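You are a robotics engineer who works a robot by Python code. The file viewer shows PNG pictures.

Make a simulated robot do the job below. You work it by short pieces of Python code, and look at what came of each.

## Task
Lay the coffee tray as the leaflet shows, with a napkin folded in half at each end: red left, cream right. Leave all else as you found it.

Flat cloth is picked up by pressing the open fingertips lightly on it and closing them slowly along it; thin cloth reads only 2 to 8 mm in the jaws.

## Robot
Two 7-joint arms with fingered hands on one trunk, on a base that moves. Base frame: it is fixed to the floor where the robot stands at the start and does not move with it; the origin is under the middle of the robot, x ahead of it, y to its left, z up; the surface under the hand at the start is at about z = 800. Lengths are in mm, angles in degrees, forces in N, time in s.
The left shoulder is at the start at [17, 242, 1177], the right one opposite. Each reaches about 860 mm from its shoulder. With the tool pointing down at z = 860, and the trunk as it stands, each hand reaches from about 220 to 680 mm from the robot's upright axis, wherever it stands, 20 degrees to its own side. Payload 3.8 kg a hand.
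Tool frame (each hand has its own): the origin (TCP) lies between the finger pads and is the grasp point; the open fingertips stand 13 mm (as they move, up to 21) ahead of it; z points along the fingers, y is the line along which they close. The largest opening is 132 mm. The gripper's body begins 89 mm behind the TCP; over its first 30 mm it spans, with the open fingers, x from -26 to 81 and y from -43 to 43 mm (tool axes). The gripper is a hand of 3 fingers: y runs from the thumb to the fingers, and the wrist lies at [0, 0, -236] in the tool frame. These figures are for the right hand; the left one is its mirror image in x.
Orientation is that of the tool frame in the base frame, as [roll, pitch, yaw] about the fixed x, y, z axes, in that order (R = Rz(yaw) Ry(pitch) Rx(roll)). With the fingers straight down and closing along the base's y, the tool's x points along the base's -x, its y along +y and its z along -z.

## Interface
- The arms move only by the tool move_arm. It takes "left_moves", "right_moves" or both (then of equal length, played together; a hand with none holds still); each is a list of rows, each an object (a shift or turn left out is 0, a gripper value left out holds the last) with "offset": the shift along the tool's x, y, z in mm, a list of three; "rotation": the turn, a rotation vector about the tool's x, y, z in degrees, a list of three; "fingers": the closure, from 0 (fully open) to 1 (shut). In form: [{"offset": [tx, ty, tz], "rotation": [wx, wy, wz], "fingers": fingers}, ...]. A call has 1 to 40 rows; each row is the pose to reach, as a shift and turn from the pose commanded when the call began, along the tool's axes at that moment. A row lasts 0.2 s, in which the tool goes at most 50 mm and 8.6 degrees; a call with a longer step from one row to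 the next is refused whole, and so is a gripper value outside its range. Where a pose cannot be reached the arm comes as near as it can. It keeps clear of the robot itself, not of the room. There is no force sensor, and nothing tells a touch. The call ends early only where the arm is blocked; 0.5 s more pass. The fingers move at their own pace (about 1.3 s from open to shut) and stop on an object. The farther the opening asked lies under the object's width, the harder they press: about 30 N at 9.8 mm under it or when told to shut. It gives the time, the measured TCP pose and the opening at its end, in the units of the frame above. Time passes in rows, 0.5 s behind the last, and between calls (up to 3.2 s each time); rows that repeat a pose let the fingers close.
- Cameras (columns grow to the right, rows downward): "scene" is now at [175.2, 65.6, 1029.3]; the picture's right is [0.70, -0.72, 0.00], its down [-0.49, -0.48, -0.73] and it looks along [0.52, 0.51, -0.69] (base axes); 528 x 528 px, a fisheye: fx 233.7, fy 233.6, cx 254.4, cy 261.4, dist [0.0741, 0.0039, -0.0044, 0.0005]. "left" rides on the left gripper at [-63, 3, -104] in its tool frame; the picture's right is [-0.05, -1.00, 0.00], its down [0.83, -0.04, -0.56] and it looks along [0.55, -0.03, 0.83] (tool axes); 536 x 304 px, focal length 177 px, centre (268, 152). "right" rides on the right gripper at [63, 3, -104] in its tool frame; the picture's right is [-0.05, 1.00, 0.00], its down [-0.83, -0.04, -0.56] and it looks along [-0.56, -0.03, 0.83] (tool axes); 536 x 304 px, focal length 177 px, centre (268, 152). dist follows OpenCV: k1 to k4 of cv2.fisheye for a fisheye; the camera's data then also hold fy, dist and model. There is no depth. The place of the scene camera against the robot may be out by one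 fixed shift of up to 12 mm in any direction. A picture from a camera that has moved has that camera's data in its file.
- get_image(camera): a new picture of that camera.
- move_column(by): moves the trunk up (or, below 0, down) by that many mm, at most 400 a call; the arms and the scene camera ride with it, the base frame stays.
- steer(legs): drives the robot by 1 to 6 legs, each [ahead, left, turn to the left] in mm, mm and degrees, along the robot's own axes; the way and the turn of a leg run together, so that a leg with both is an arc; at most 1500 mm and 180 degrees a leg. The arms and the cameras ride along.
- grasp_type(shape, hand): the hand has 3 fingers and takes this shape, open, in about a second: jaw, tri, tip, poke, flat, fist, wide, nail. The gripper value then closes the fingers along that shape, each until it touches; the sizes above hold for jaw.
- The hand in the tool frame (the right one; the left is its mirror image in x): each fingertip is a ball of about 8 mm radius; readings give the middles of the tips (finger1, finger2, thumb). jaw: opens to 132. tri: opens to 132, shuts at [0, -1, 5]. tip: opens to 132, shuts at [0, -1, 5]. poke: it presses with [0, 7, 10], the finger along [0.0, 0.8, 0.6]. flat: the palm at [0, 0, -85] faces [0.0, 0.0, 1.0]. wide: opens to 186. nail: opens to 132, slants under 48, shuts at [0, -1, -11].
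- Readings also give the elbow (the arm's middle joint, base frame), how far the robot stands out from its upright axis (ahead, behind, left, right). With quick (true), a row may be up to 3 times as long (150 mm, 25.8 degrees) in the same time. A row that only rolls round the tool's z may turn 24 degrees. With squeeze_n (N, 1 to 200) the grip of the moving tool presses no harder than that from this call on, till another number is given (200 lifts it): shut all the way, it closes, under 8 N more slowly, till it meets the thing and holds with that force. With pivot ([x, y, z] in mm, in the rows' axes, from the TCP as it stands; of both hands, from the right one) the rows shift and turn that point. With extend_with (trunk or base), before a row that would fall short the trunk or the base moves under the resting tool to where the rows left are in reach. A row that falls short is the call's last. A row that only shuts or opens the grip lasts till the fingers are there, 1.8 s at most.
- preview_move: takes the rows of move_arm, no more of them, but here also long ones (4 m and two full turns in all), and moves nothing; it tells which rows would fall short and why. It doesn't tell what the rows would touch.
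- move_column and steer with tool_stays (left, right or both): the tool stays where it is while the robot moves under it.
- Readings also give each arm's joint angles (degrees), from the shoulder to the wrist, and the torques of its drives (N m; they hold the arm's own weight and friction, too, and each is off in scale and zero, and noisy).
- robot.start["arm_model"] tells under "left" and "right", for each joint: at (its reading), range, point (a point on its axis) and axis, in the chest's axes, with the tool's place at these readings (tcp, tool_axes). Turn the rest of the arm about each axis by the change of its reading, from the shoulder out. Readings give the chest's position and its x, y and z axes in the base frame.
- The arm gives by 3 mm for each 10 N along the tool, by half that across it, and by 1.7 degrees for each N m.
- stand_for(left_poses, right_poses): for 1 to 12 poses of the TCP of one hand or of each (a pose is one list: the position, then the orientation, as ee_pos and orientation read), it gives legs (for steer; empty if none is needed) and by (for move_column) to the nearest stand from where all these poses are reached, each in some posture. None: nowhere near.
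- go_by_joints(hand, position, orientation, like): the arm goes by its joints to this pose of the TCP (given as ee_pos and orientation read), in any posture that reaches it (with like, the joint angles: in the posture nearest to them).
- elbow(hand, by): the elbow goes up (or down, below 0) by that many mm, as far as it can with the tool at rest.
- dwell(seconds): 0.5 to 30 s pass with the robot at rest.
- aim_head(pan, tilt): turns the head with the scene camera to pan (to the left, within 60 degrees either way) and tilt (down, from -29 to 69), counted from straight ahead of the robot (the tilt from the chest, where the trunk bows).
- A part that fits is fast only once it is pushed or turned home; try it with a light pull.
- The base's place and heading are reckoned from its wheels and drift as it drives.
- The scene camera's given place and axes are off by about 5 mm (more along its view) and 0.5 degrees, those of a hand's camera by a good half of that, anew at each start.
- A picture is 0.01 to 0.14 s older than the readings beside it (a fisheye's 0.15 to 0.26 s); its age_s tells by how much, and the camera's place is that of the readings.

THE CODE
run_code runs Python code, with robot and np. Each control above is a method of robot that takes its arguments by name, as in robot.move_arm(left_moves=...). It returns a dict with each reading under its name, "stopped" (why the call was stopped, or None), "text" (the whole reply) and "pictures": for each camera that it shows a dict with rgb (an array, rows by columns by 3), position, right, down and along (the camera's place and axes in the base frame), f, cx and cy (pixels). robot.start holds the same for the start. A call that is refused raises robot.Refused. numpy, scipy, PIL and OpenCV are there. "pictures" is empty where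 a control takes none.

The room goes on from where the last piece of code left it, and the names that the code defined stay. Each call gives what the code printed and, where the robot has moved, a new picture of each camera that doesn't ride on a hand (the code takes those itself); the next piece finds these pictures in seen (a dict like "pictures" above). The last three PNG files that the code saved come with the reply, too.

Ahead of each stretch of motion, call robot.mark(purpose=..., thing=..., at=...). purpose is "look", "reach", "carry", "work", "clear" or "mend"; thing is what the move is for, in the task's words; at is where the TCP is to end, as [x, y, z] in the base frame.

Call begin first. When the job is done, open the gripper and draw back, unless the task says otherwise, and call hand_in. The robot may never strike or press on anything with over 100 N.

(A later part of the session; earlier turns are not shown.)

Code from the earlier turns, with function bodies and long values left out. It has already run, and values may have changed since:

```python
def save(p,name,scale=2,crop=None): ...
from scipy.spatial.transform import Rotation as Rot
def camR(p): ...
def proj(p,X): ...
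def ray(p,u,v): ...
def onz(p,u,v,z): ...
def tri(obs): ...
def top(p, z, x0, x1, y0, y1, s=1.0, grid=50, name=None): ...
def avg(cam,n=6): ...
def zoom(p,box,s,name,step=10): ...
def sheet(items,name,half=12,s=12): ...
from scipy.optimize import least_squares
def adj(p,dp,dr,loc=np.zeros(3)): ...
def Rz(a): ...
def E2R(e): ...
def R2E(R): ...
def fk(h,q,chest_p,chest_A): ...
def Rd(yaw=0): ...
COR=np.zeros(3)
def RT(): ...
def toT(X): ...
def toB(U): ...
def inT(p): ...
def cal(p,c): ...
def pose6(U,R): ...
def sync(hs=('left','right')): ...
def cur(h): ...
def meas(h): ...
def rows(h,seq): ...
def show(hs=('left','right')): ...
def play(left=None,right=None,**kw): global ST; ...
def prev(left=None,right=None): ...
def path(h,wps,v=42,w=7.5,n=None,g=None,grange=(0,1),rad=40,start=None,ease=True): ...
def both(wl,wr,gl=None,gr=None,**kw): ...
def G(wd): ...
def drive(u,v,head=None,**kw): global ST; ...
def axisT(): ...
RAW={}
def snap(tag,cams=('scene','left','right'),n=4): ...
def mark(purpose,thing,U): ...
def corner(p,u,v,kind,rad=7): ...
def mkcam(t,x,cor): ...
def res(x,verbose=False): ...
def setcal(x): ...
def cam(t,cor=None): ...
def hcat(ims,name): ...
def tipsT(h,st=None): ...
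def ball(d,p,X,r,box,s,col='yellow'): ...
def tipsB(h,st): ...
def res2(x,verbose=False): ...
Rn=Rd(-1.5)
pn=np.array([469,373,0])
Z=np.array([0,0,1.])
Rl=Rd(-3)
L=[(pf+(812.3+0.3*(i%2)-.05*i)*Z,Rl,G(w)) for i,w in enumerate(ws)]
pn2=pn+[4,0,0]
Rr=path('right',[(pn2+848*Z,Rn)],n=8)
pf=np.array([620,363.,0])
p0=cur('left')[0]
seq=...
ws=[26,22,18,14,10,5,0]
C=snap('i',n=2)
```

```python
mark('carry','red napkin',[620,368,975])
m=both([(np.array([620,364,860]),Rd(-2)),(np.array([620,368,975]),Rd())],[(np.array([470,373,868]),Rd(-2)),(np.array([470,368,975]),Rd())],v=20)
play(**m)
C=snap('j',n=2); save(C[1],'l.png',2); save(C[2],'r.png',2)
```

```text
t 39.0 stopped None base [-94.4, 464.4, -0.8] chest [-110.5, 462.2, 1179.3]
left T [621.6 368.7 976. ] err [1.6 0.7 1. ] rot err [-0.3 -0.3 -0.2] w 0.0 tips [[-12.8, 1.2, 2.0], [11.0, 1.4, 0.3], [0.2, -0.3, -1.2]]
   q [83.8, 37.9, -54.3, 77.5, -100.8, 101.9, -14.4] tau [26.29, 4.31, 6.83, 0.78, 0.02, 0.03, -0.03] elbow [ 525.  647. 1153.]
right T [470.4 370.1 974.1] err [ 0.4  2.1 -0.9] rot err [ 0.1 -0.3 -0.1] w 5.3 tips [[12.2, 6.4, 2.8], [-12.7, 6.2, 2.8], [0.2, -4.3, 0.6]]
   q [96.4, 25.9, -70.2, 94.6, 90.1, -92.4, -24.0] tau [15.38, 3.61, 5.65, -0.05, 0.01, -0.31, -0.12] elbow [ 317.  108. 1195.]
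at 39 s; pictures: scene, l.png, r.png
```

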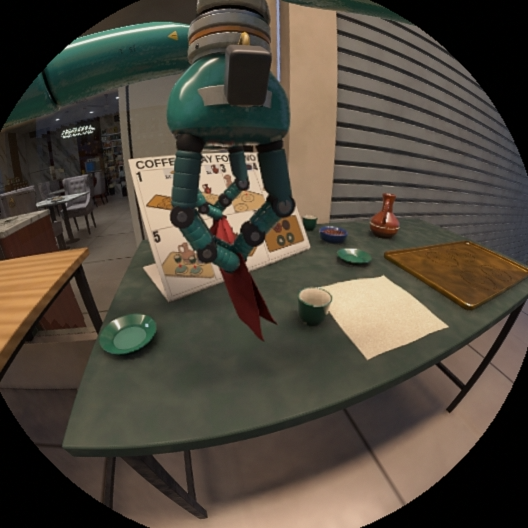

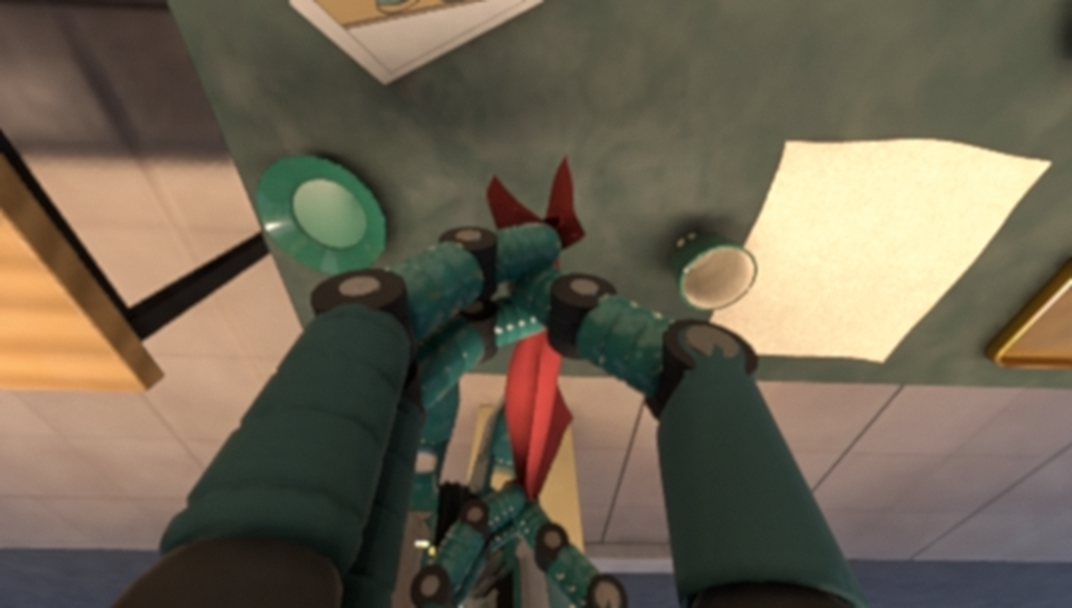

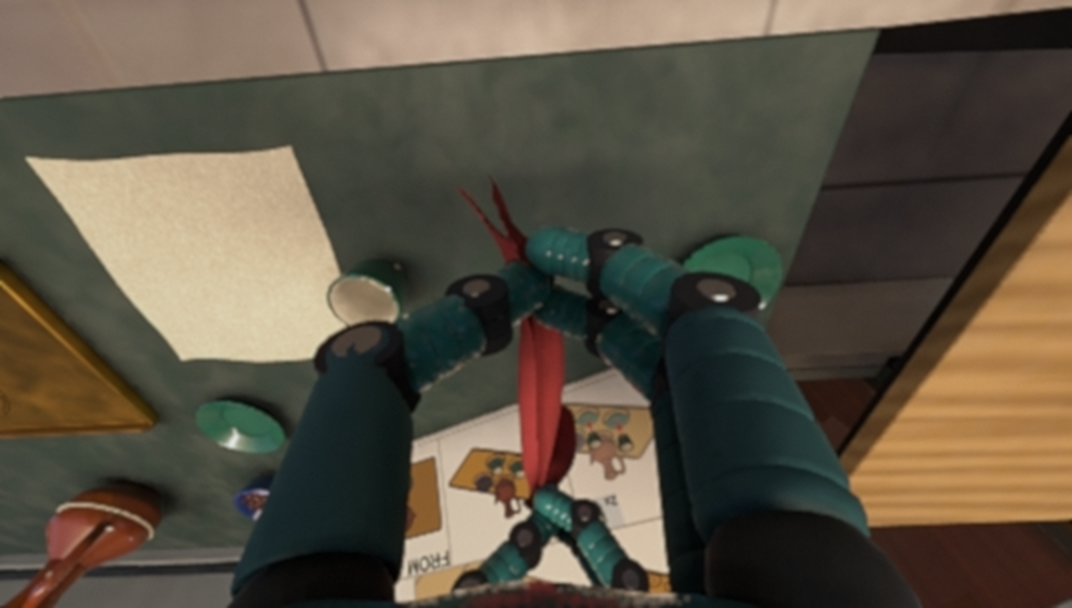

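```python
mark('carry','red napkin',[676,-205,975])
print(axisT())
drive(146,-105)
show()
C=snap('k'); save(C[1],'l.png',2); save(C[2],'r.png',2)
hcat([top(cam(t),803,420,800,-500,-40,1.6,20) for t in('kl','kr')],'a.png')
```

```text
[ 87.68525374 468.30435786 -22.28707981]
leg [ 271. -508.    0.] 0 stopped None axis T [146.  -99.7 -22.7]
t 44.1 stopped None base [167.9, -42.8, -1.2] chest [154.4, -47.6, 1179.6]
left T [ 678.  -206.7  976.5] err [0. 0. 0.] rot err [0. 0. 0.] w 0.0 tips [[-12.8, 1.2, 2.0], [11.0, 1.4, 0.3], [0.2, -0.3, -1.2]]
   q [83.8, 37.8, -54.3, 77.5, -100.8, 101.9, -14.4] tau [25.96, 4.45, 6.77, 0.97, 0.02, -0.04, -0.07] elbow [ 580.   69. 1156.]
right T [ 527.4 -205.9  974. ] err [0. 0. 0.] rot err [0. 0. 0.] w 5.1 tips [[11.6, 5.0, 2.5], [-12.7, 6.2, 2.8], [0.2, -4.3, 0.6]]
   q [96.4, 25.9, -70.2, 94.6, 90.1, -92.4, -24.0] tau [16.05, 2.82, 5.69, -0.27, 0.0, -0.28, -0.14] elbow [ 380. -468. 1199.]
at 44 s; pictures: scene, l.png, r.png, a.png
```

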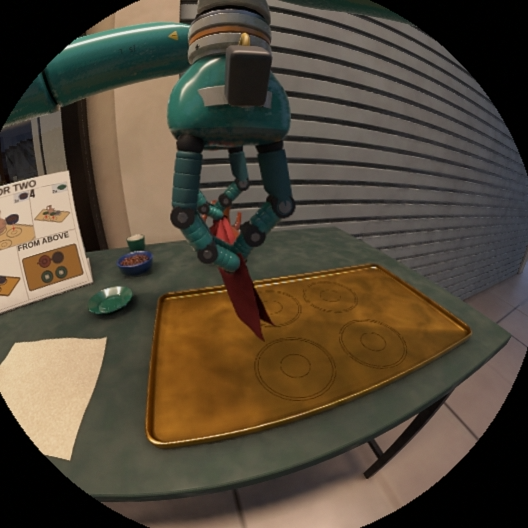

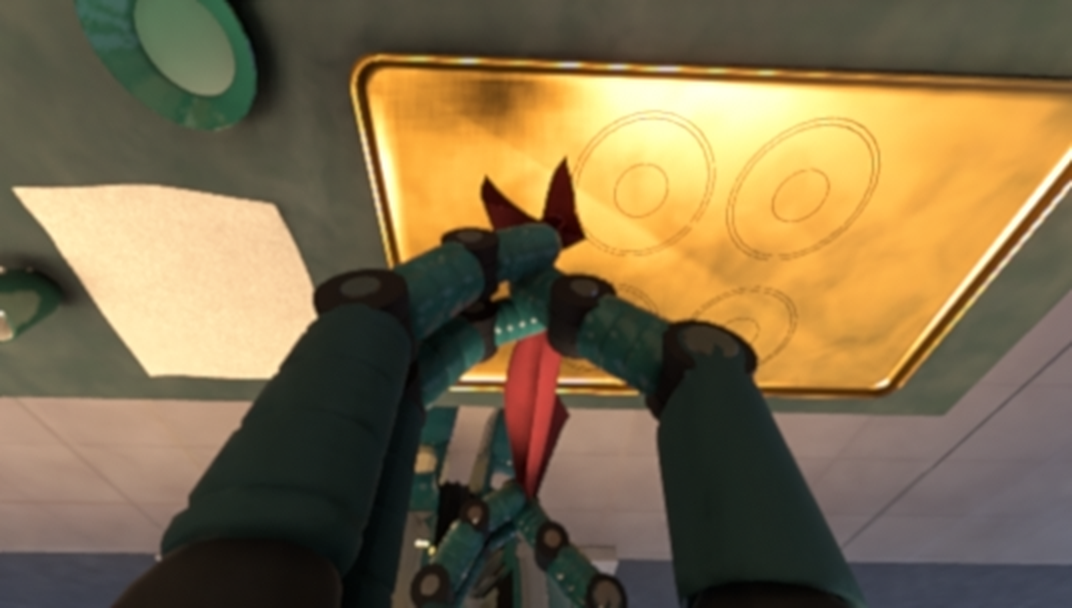

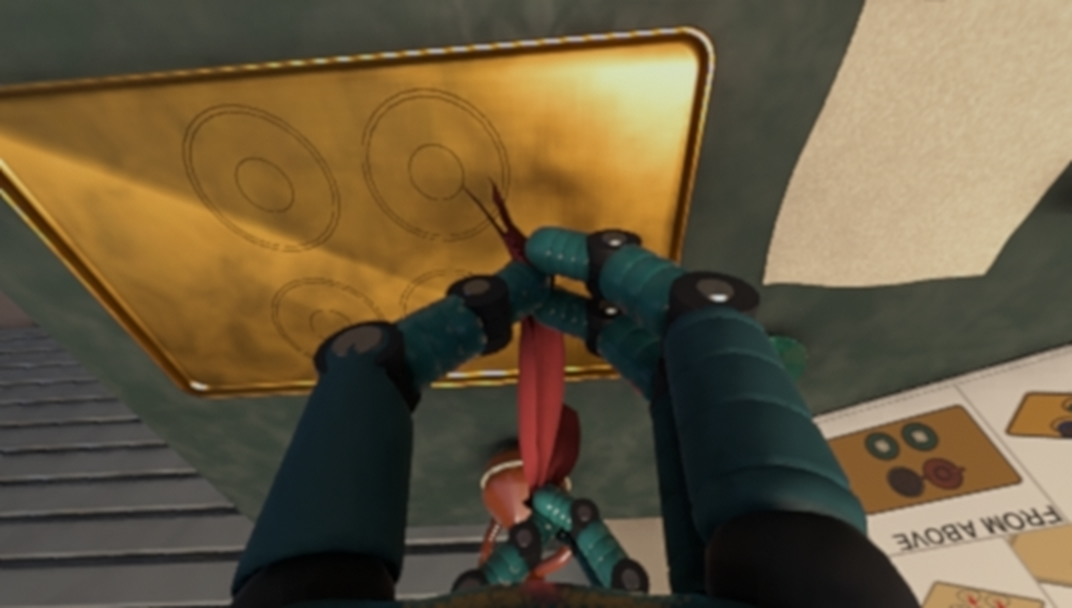

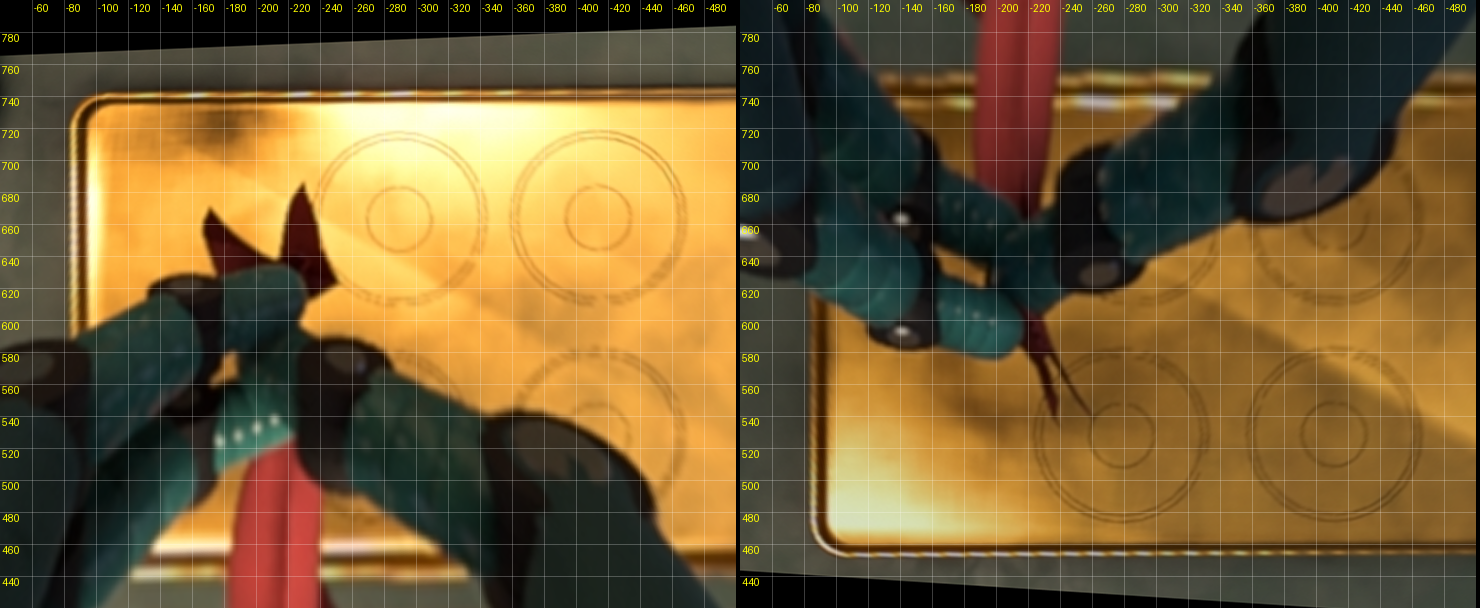

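```python
from scipy.ndimage import gaussian_filter, map_coordinates
def ring(p,u,v,z=803,search=16,radii=(20.3,51,54.5)):
    s=2; H=80
    im=np.array(top(p,z,u-H,u+H,v-H,v+H,s,0)).astype(float).mean(2)
    im=np.log(im+10); d=gaussian_filter(im,6)-gaussian_filter(im,1); d=np.clip(d,-.04,.04)
    t=np.linspace(0,2*np.pi,180,endpoint=False); best=[]
    def sc(a,b): return np.mean([map_coordinates(d,[(H-a-r*np.cos(t))*s,(H-b-r*np.sin(t))*s],order=1).mean() for r in radii])
    g=np.arange(-search,search+.1,1.); S=np.array([[sc(a,b) for b in g] for a in g]); i,j=np.unravel_index(S.argmax(),S.shape)
    g2=np.arange(-1,1.01,.25); S2=np.array([[sc(g[i]+a,g[j]+b) for b in g2] for a in g2]); k,l=np.unravel_index(S2.argmax(),S2.shape)
    return np.array([u+g[i]+g2[k],v+g[j]+g2[l]]),S2.max()*1000
R0={'pot':(664,-292),'bowl':(665,-417),'sL':(530,-282),'sR':(530,-415)}
for t in('al','ar','0r','kl','kr','ks'):
    print(t,{k:(lambda r:(r[0].tolist(),round(r[1],1)))(ring(cam(t),*x)) for k,x in R0.items()})
```

```text
al {'pot': ([662.5, -294.0], np.float64(11.6)), 'bowl': ([660.75, -422.5], np.float64(3.9)), 'sL': ([525.5, -284.25], np.float64(37.2)), 'sR': ([526.5, -418.5], np.float64(31.2))}
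ar {'pot': ([662.0, -293.25], np.float64(11.8)), 'bowl': ([664.0, -414.75], np.float64(5.7)), 'sL': ([528.25, -284.0], np.float64(7.8)), 'sR': ([529.0, -415.25], np.float64(22.0))}
0r {'pot': ([660.5, -292.5], np.float64(18.8)), 'bowl': ([660.75, -415.25], np.float64(18.3)), 'sL': ([526.25, -282.5], np.float64(21.9)), 'sR': ([525.25, -415.0], np.float64(5.6))}
kl {'pot': ([662.75, -289.25], np.float64(26.5)), 'bowl': ([663.75, -413.75], np.float64(33.1)), 'sL': ([542.75, -278.5], np.float64(6.5)), 'sR': ([527.25, -412.5], np.float64(15.2))}
kr {'pot': ([663.5, -288.5], np.float64(9.7)), 'bowl': ([664.75, -411.25], np.float64(15.2)), 'sL': ([528.5, -278.25], np.float64(28.5)), 'sR': ([529.25, -411.25], np.float64(31.6))}
ks {'pot': ([666.5, -288.25], np.float64(17.3)), 'bowl': ([666.75, -413.0], np.float64(21.5)), 'sL': ([530.25, -279.0], np.float64(33.9)), 'sR': ([531.0, -412.25], np.float64(30.5))}
at 44 s; pictures: none, as the robot has not moved
```

```python
REF={'pot':(662,-293),'bowl':(662.5,-417),'sL':(526.5,-283.5),'sR':(526.5,-416.5)}
def reloc(pairs,tags=(),wrot=60):
    M=np.array([p[0] for p in pairs],float); Q=np.array([p[1] for p in pairs],float)
    def rs(x): return np.r_[(M@Rz(x[2])[:2,:2].T+x[:2]-Q).ravel(),x[2]*wrot/60]
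    x=least_squares(rs,np.zeros(3)).x
    COR[:2]=Rz(x[2])[:2,:2]@COR[:2]+x[:2]; COR[2]+=x[2]
    for t in tags: RAW[t]['cor']=COR.copy()
    print('reloc',x.round(2),'res',rs(x).round(1),'COR',COR.round(2))
reloc([((662.75,-289.25),REF['pot']),((663.75,-413.5),REF['bowl']),((528.5,-278.25),REF['sL']),((529,-411.5),REF['sR'])],('kl','kr','ks'))
def Rx(a): return Rot.from_euler('x',a,degrees=True).as_matrix()
def Ry(a): return Rot.from_euler('y',a,degrees=True).as_matrix()
uf,un=670,520
def lay(u,sgn,v0):
    # sgn=-1: sweep toward -v ; v0 = final TCP v
    return [(np.array([u,v0-sgn*112,915]),Rd()),(np.array([u,v0-sgn*112,899]),Rd()),(np.array([u,v0-sgn*77,885]),Rx(-sgn*4)@Rd()),(np.array([u,v0-sgn*12,830]),Rx(-sgn*15)@Rd()),(np.array([u,v0,826]),Rx(-sgn*17)@Rd())]
wl,wr=lay(uf,-1,-183),lay(un,-1,-183)
m1=both(wl[:1],wr[:1],v=30); 
sl_=path('left',wl[1:],v=11,start=wl[0],rad=12); sr_=path('right',wr[1:],v=11,start=wr[0],rad=12)
m={'left':m1['left']+sl_,'right':m1['right']+sr_}; print(len(m['left']),len(m['right']))
prev(**m)
```

```text
reloc [-2.95 -6.65  0.22] res [-1.1 -0.4 -0.1 -0.6  0.1  0.6  1.1  0.4  0.2] COR [ 2.46 -5.03  0.73]
24 24
every row is in reach
left fingertips at the last pose, as now bent (base frame): [[699.0, 82.0, 824.0], [677.0, 73.0, 825.0], [688.0, 76.0, 827.0]]
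right fingertips at the last pose, as now bent (base frame): [[534.0, 23.0, 825.0], [556.0, 33.0, 825.0], [548.0, 19.0, 825.0]]
at 44 s; pictures: scene
```

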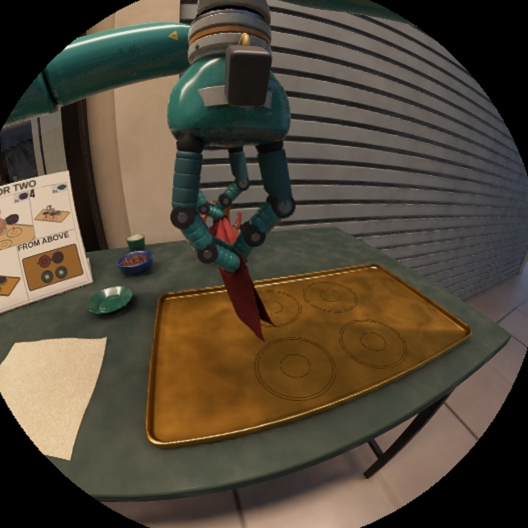

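```python
mark('carry','red napkin',[uf,-183,826])
play(**m)
C=snap('l'); save(C[1],'l.png',2); save(C[2],'r.png',2)
hcat([top(cam(t),805,440,760,-280,-60,2,20) for t in('ll','lr','ls')],'a.png')
```

```text
t 49.4 stopped None base [167.9, -42.6, -1.2] chest [153.8, -46.0, 1180.2]
left T [ 671.9 -184.1  827.5] err [ 1.9 -1.1  1.5] rot err [-0.1 -0.2 -0.2] w 0.0 tips [[-12.6, 0.5, 1.4], [11.0, 1.4, 0.3], [0.3, 1.9, -1.0]]
   q [77.7, 26.5, -67.6, 63.0, -111.1, 99.6, -17.2] tau [25.96, 4.16, 5.45, 1.55, -0.14, 0.16, -0.02] elbow [ 558.   17. 1097.]
right T [ 518.9 -181.6  827.5] err [-1.1  1.4  1.5] rot err [-0.3 -0.   0.1] w 5.0 tips [[11.6, 5.0, 2.5], [-12.7, 6.2, 2.8], [0.2, -4.3, 0.6]]
   q [77.5, 25.5, -75.1, 92.3, 80.9, -70.6, -32.5] tau [15.19, 1.24, 5.73, 1.14, 0.17, -0.02, -0.18] elbow [ 343. -490. 1087.]
at 49 s; pictures: scene, l.png, r.png, a.png
```

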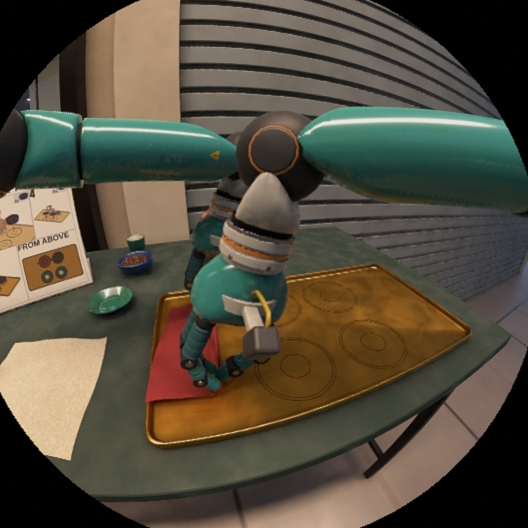

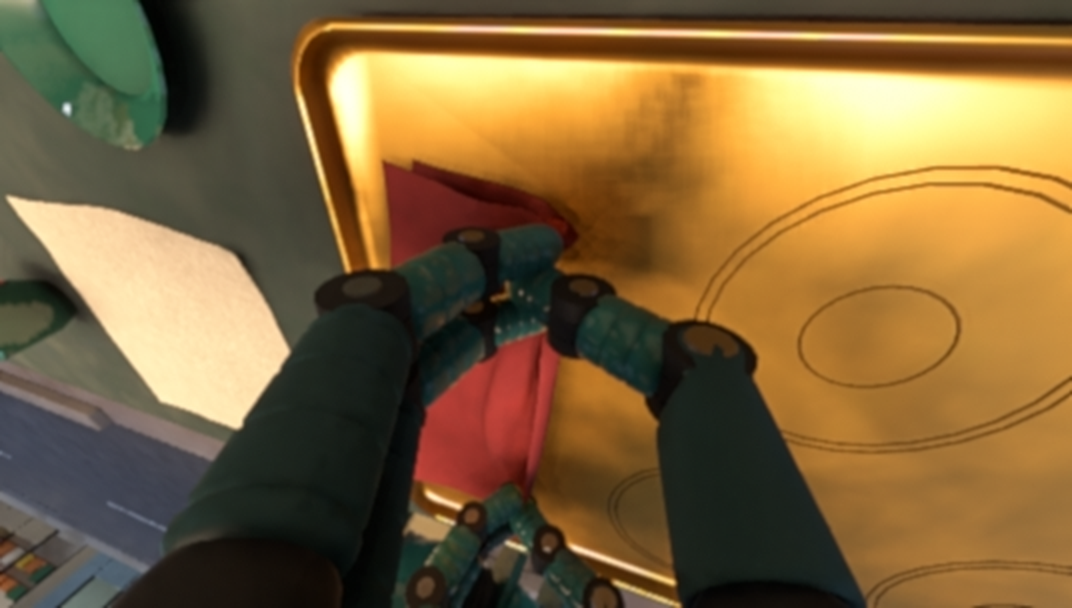

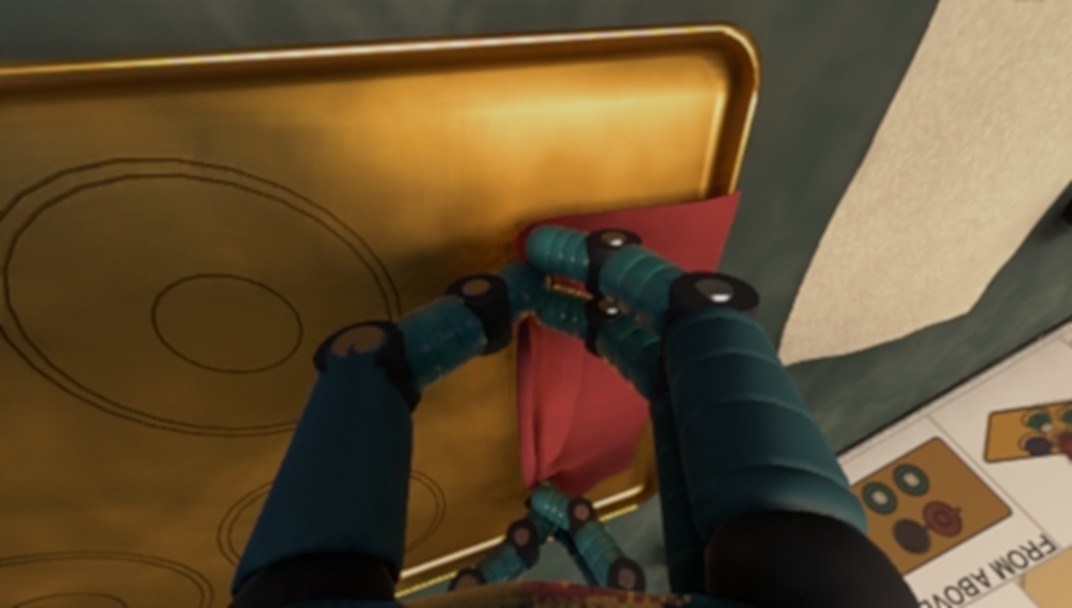

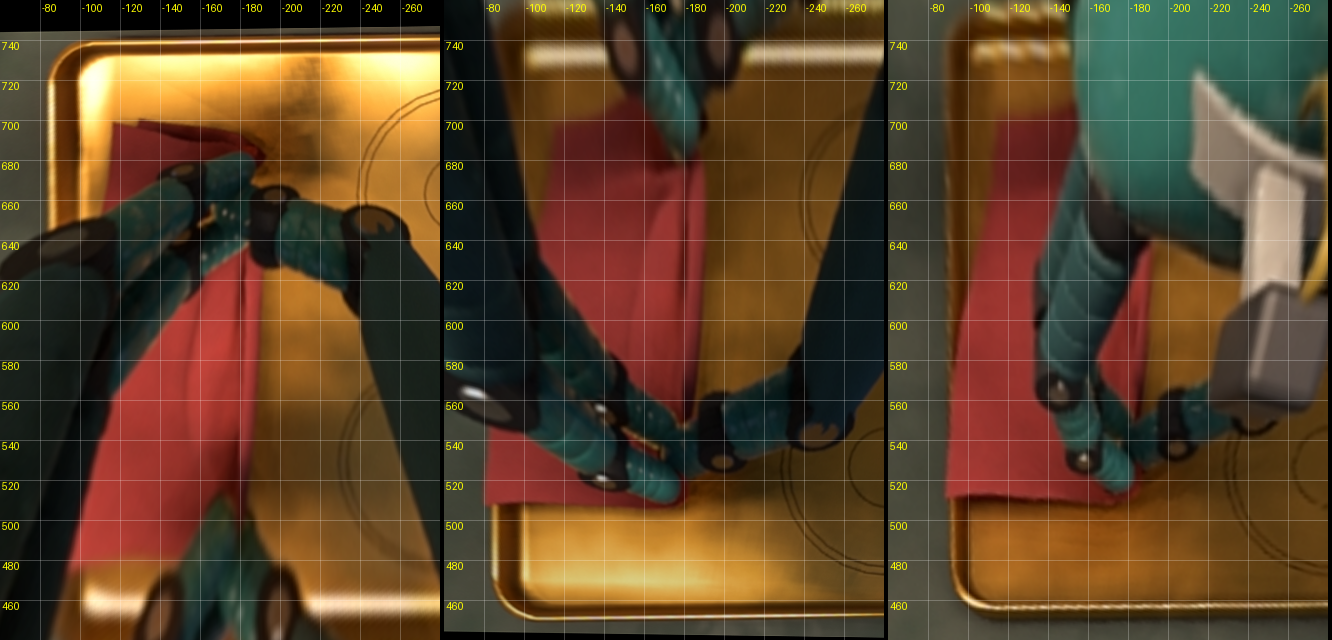

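```python
Rt=Rx(19)@Rd(-2)
mark('carry','red napkin',[uf,-196,822])
m=both([(np.array([uf-1,-195,821]),Rt)],[(np.array([un-1,-204,821]),Rt)],v=7)
play(**m)
mark('clear','red napkin',[uf,-208,826])
L=[(np.array([uf-1,-195-d,821+e]),Rt,G(w)) for d,e,w in((2,1,10),(5,2,20),(9,3,28),(12,4,28))]
Rr=[(np.array([un-1,-204-d,821+e]),Rt,G(w)) for d,e,w in((2,1,14),(5,2,22),(9,3,28),(12,4,28))]
play(left=L,right=Rr)
C=snap('m'); save(C[1],'l.png',2); save(C[2],'r.png',2)
hcat([top(cam(t),805,440,760,-280,-60,2,20) for t in('ml','mr','ms')],'a.png')
```

```text
t 51.0 stopped None base [167.9, -42.6, -1.2] chest [153.8, -45.9, 1180.2]
left T [ 670.7 -194.7  820. ] err [ 1.7  0.3 -1. ] rot err [-0.2  0.1  0.2] w 0.0 tips [[-12.6, 0.5, 1.4], [11.0, 1.4, 0.3], [0.3, 1.9, -1.0]]
   q [79.1, 22.5, -68.9, 56.8, -111.1, 99.7, -20.4] tau [25.66, 3.24, 4.92, 0.91, -0.07, 0.1, -0.07] elbow [ 551.    0. 1092.]
right T [ 519.  -202.5  821.8] err [0.  1.5 0.8] rot err [-0.3 -0.1  0.4] w 4.9 tips [[11.6, 5.0, 2.5], [-12.7, 6.2, 2.8], [0.2, -4.3, 0.6]]
   q [75.3, 28.9, -74.1, 93.0, 82.1, -69.4, -34.7] tau [15.39, 2.01, 5.44, 1.18, 0.15, -0.11, -0.13] elbow [ 331. -507. 1085.]
t 52.2 stopped None base [167.9, -42.6, -1.2] chest [153.5, -45.9, 1180.2]
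left T [ 668.9 -207.3  825.1] err [-0.1 -0.3  0.1] rot err [-0.3  0.2  0.3] w 29.4 tips [[-12.2, 22.2, 5.2], [11.9, 21.9, 5.4], [-0.3, -22.6, 3.2]]
   q [80.4, 20.2, -68.9, 53.4, -111.0, 99.6, -21.4] tau [26.02, 2.98, 4.28, 1.03, -0.09, -0.12, -0.07] elbow [ 550.  -18. 1099.]
right T [ 518.8 -215.5  826.2] err [-0.2  0.5  1.2] rot err [-0.2 -0.2  0.1] w 27.8 tips [[12.5, 21.9, 4.8], [-12.4, 21.9, 4.8], [-0.1, -22.5, 4.5]]
   q [74.9, 30.8, -73.4, 94.1, 82.7, -69.5, -35.4] tau [15.21, 2.15, 4.85, 1.15, 0.19, -0.34, -0.12] elbow [ 326. -520. 1086.]
at 52 s; pictures: scene, l.png, r.png, a.png
```

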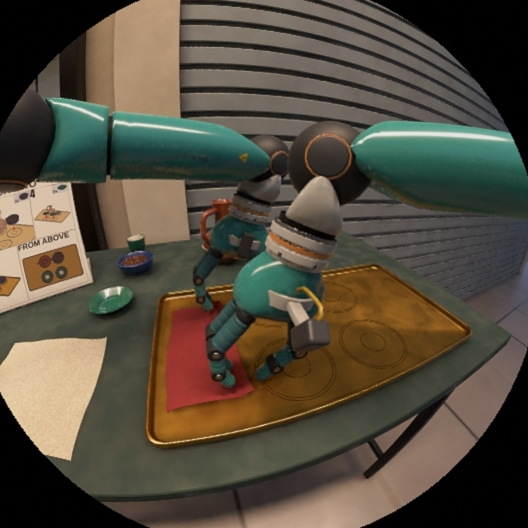

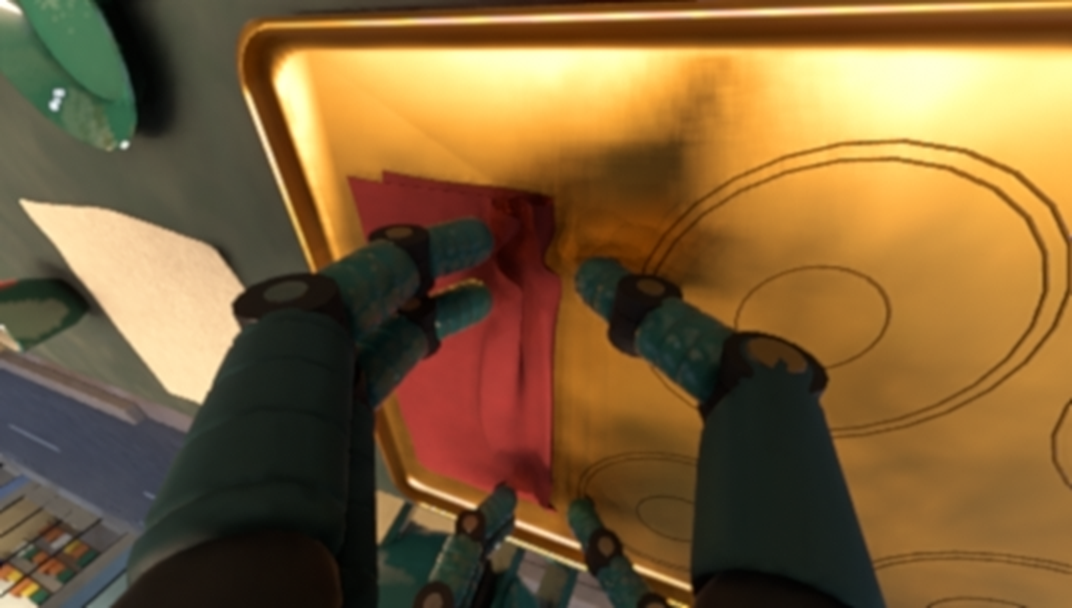

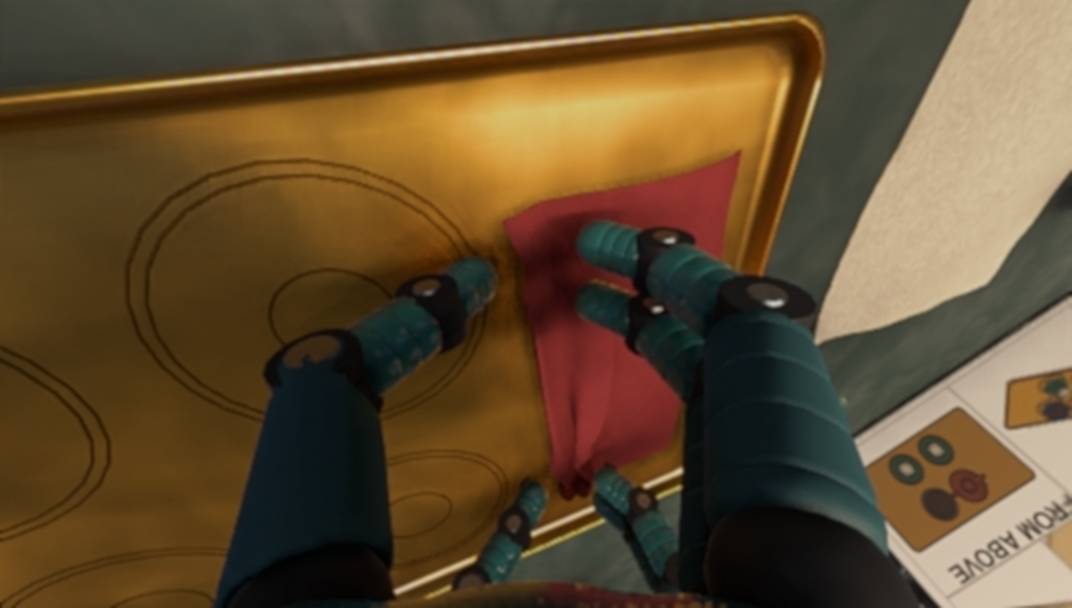

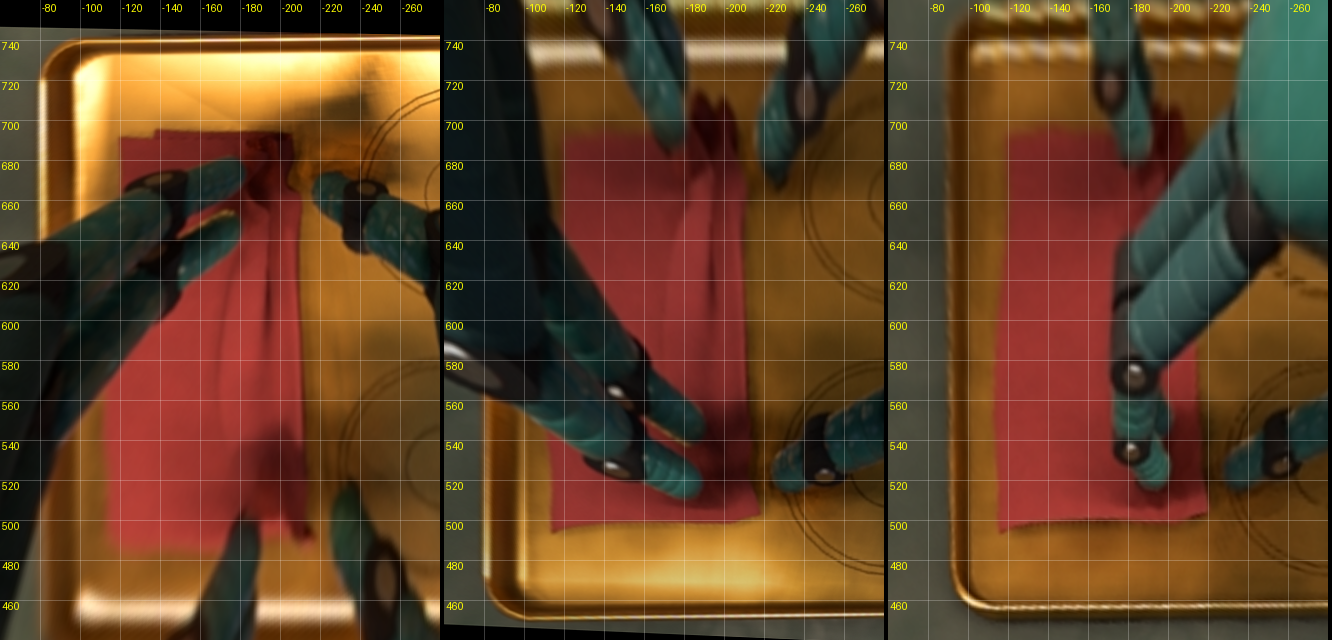

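```python
zoom(RAW['ml'],(160,70,320,220),7,'b.png',0)
zoom(RAW['mr'],(240,190,350,270),10,'c.png',0)
print(tipsT('left'))
```

```text
[[ 681.71175204 -184.98530438  827.12156267]
 [ 657.61311862 -184.54567073  827.1724531 ]
 [ 668.46446739 -227.71501554  814.81988662]]
at 52 s; pictures: b.png, c.png
```

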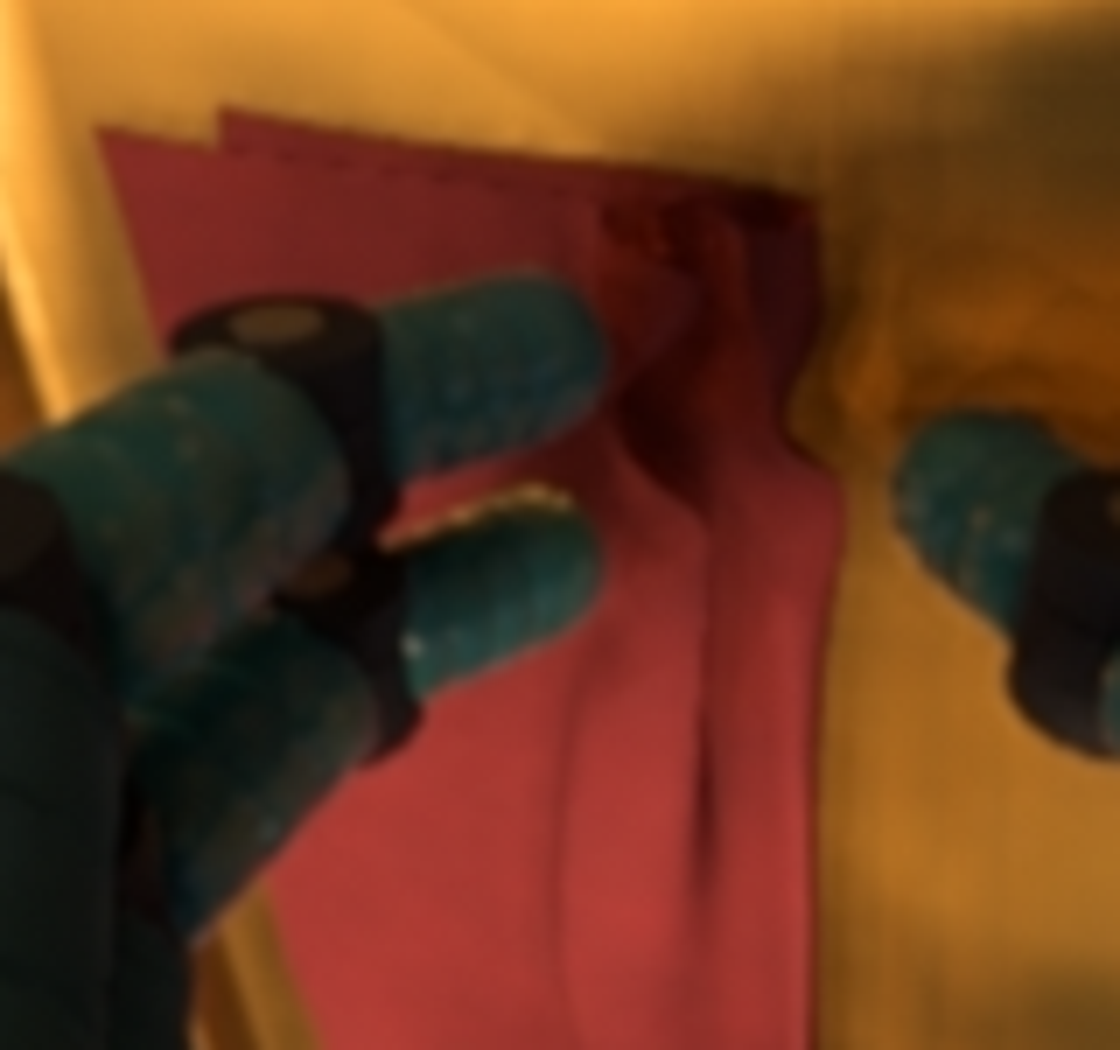

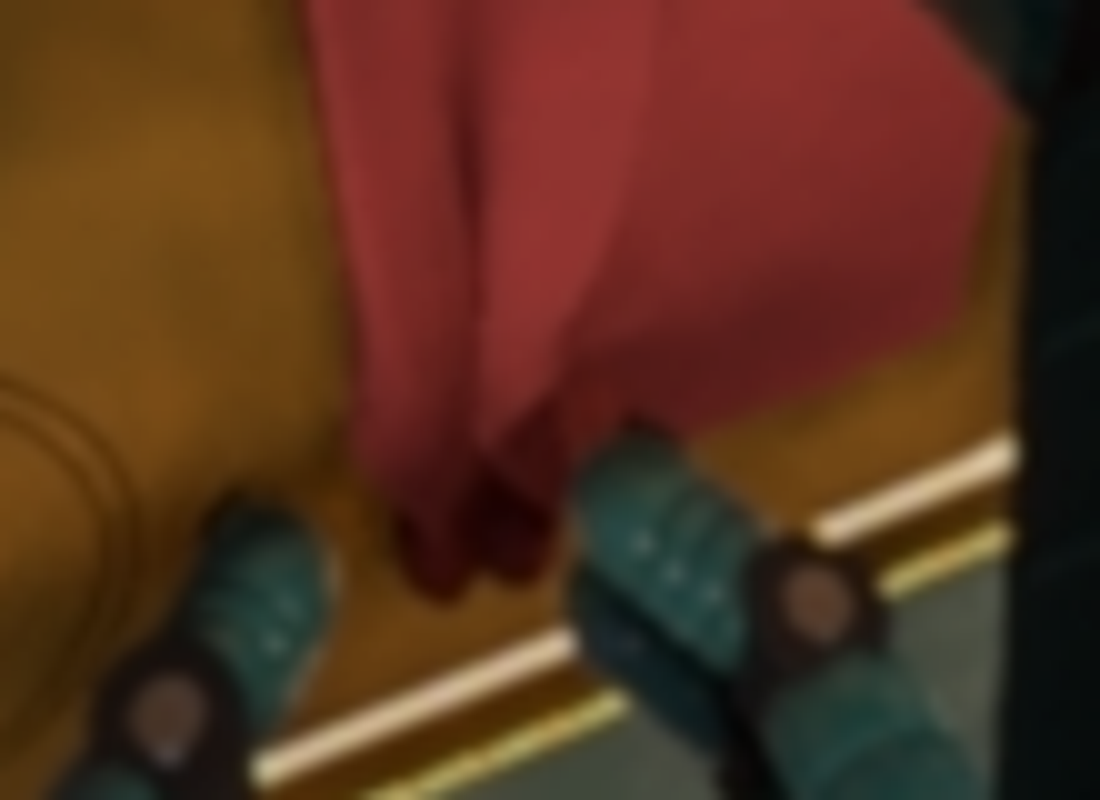

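```python
mark('work','red napkin',[670,-236,821])
Rb=Rx(4)@Rd(-1)
L=path('left',[(np.array([670,-202,820.5]),Rb)],n=3,ease=False)
L+=path('left',[(np.array([670,-234,820]),Rb)],n=6,start=L[-1][:2],ease=False)
L+=path('left',[(np.array([670,-240,840]),Rb)],n=2,start=L[-1][:2],ease=False)
Rr=path('right',[(np.array([519,-222,865]),Rb)],n=11)
play(left=L,right=Rr)
C=snap('n'); save(C[1],'l.png',2); save(C[2],'r.png',2)
hcat([top(cam(t),805,440,760,-280,-60,2,20) for t in('nl','nr','ns')],'a.png')
```

```text
t 54.9 stopped None base [167.9, -42.7, -1.2] chest [153.9, -46.1, 1180.2]
left T [ 671.5 -240.5  839.9] err [ 1.5 -0.5 -0.1] rot err [0. 0. 0.] w 28.4 tips [[-12.2, 22.2, 5.2], [11.9, 21.9, 5.4], [0.0, -22.6, 4.1]]
   q [77.9, 26.1, -63.2, 63.5, -109.0, 91.4, -18.1] tau [26.98, 3.82, 5.84, 1.4, -0.02, 0.1, -0.06] elbow [ 556.   18. 1099.]
right T [ 518.2 -220.9  865.6] err [-0.8  1.1  0.6] rot err [0.  0.1 0.2] w 28.4 tips [[12.5, 21.9, 4.8], [-12.4, 21.9, 4.8], [-0.3, -22.7, 3.8]]
   q [85.9, 26.8, -77.3, 95.0, 81.9, -80.9, -26.4] tau [16.03, 2.96, 5.86, 0.84, 0.0, -0.2, -0.15] elbow [ 359. -489. 1135.]
at 55 s; pictures: scene, l.png, r.png, a.png
```

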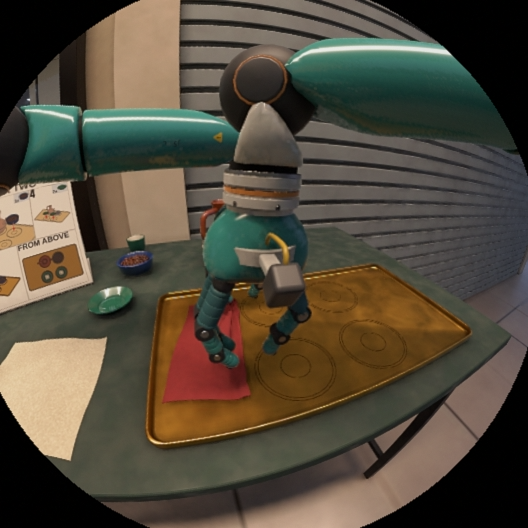

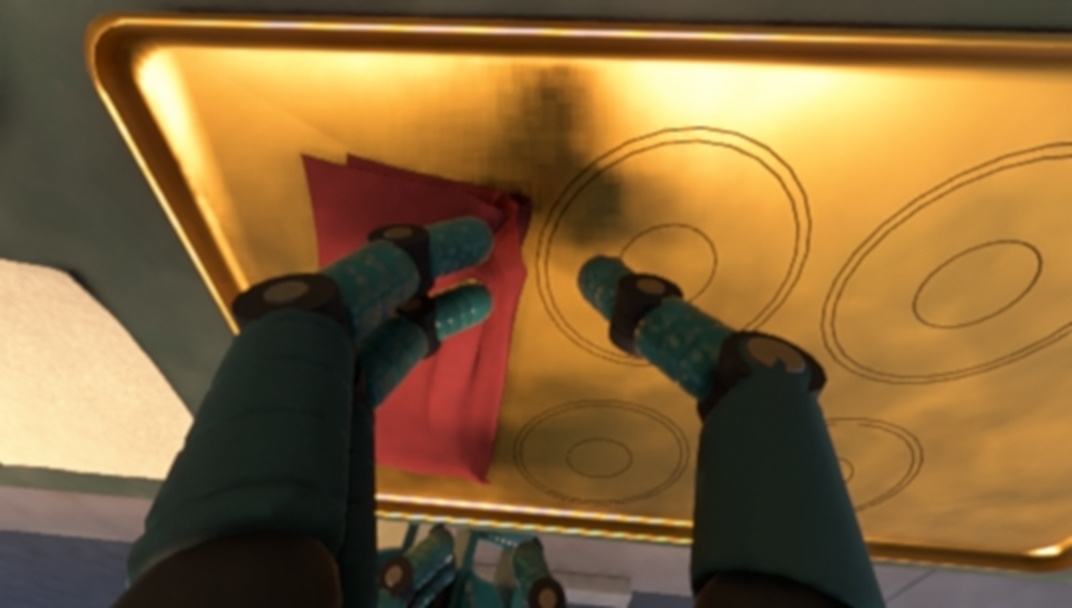

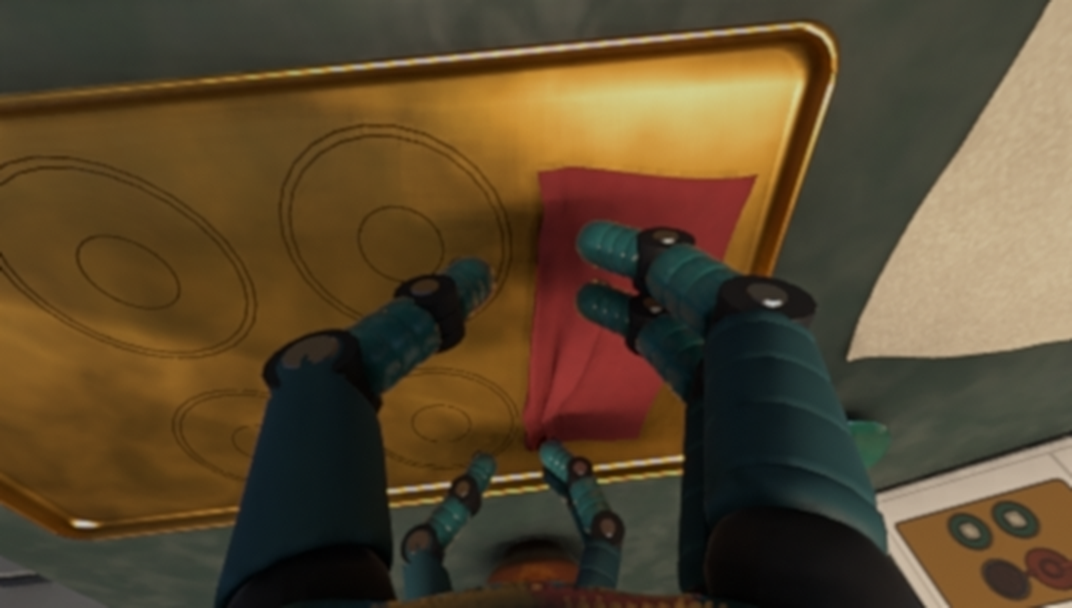

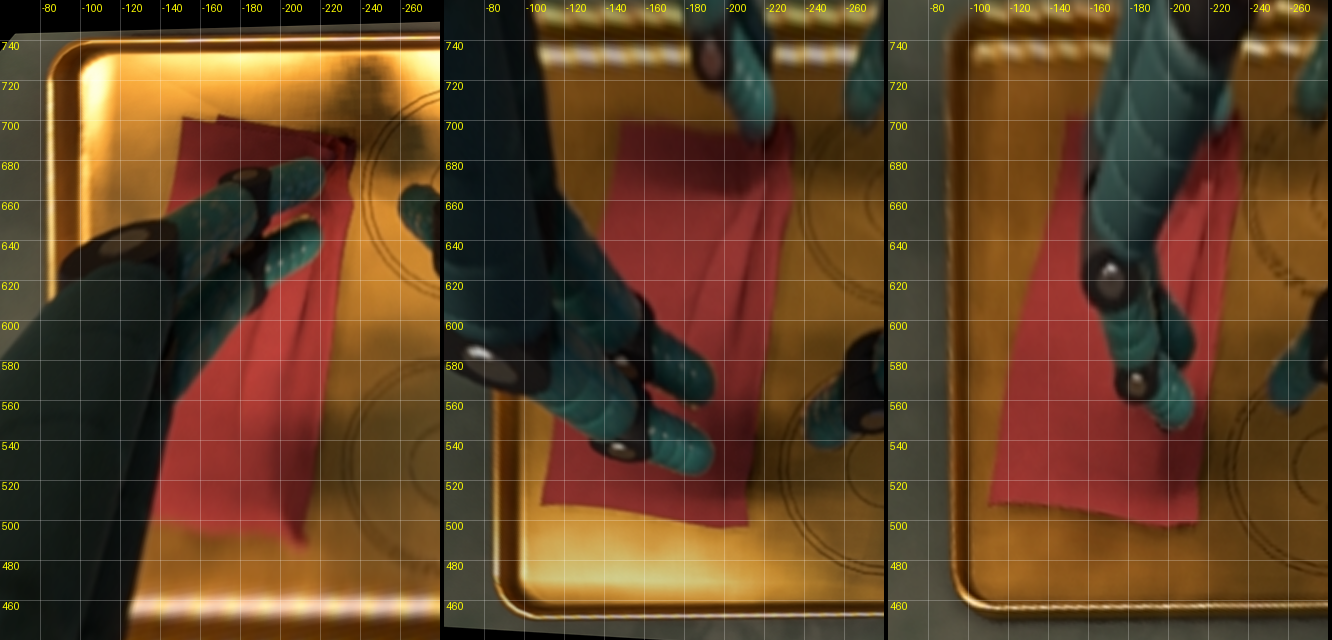

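```python
def tcp_for_fingers(F,R,w): return np.array(F,float)-R@np.array([0,w/2+8,4.8])
mark('mend','red napkin',[674,-195,818])
Ra=Rx(-10)@Rd(-4); L=[]
L+=path('left',[(tcp_for_fingers([674,-186,832],Ra,12),Ra)],n=3,g=G(12),ease=False)
for z in(822,816,812.5): L.append((tcp_for_fingers([674,-184,z],Ra,12),Ra,None))
for i,w in enumerate(np.linspace(12,56,9)[1:]):
    t=(i+1)/8; R=Rx(-10+5.5*t)@Rd(-4+3*t); L.append((tcp_for_fingers([674,-184+26*t,812.2],R,w),R,G(w)))
play(left=L)
C=snap('o'); save(C[1],'l.png',2); save(C[2],'r.png',2)
hcat([top(cam(t),805,440,760,-280,-60,2,20) for t in('ol','or','os')],'a.png')
```

```text
t 58.1 stopped None base [167.9, -42.7, -1.2] chest [153.8, -46.2, 1179.9]
left T [ 674.9 -194.3  822.4] err [ 1.5 -0.8  2.6] rot err [ 0.1 -0.4 -0.1] w 60.9 tips [[-12.3, 41.1, 4.4], [12.0, 41.0, 5.3], [-0.1, -36.4, 3.8]]
   q [68.4, 37.7, -58.4, 78.8, -109.9, 84.7, -18.2] tau [19.97, 3.89, 4.01, 1.21, 0.1, -0.06, 0.01] elbow [ 562.  100. 1074.]
at 58 s; pictures: scene, l.png, r.png, a.png
```

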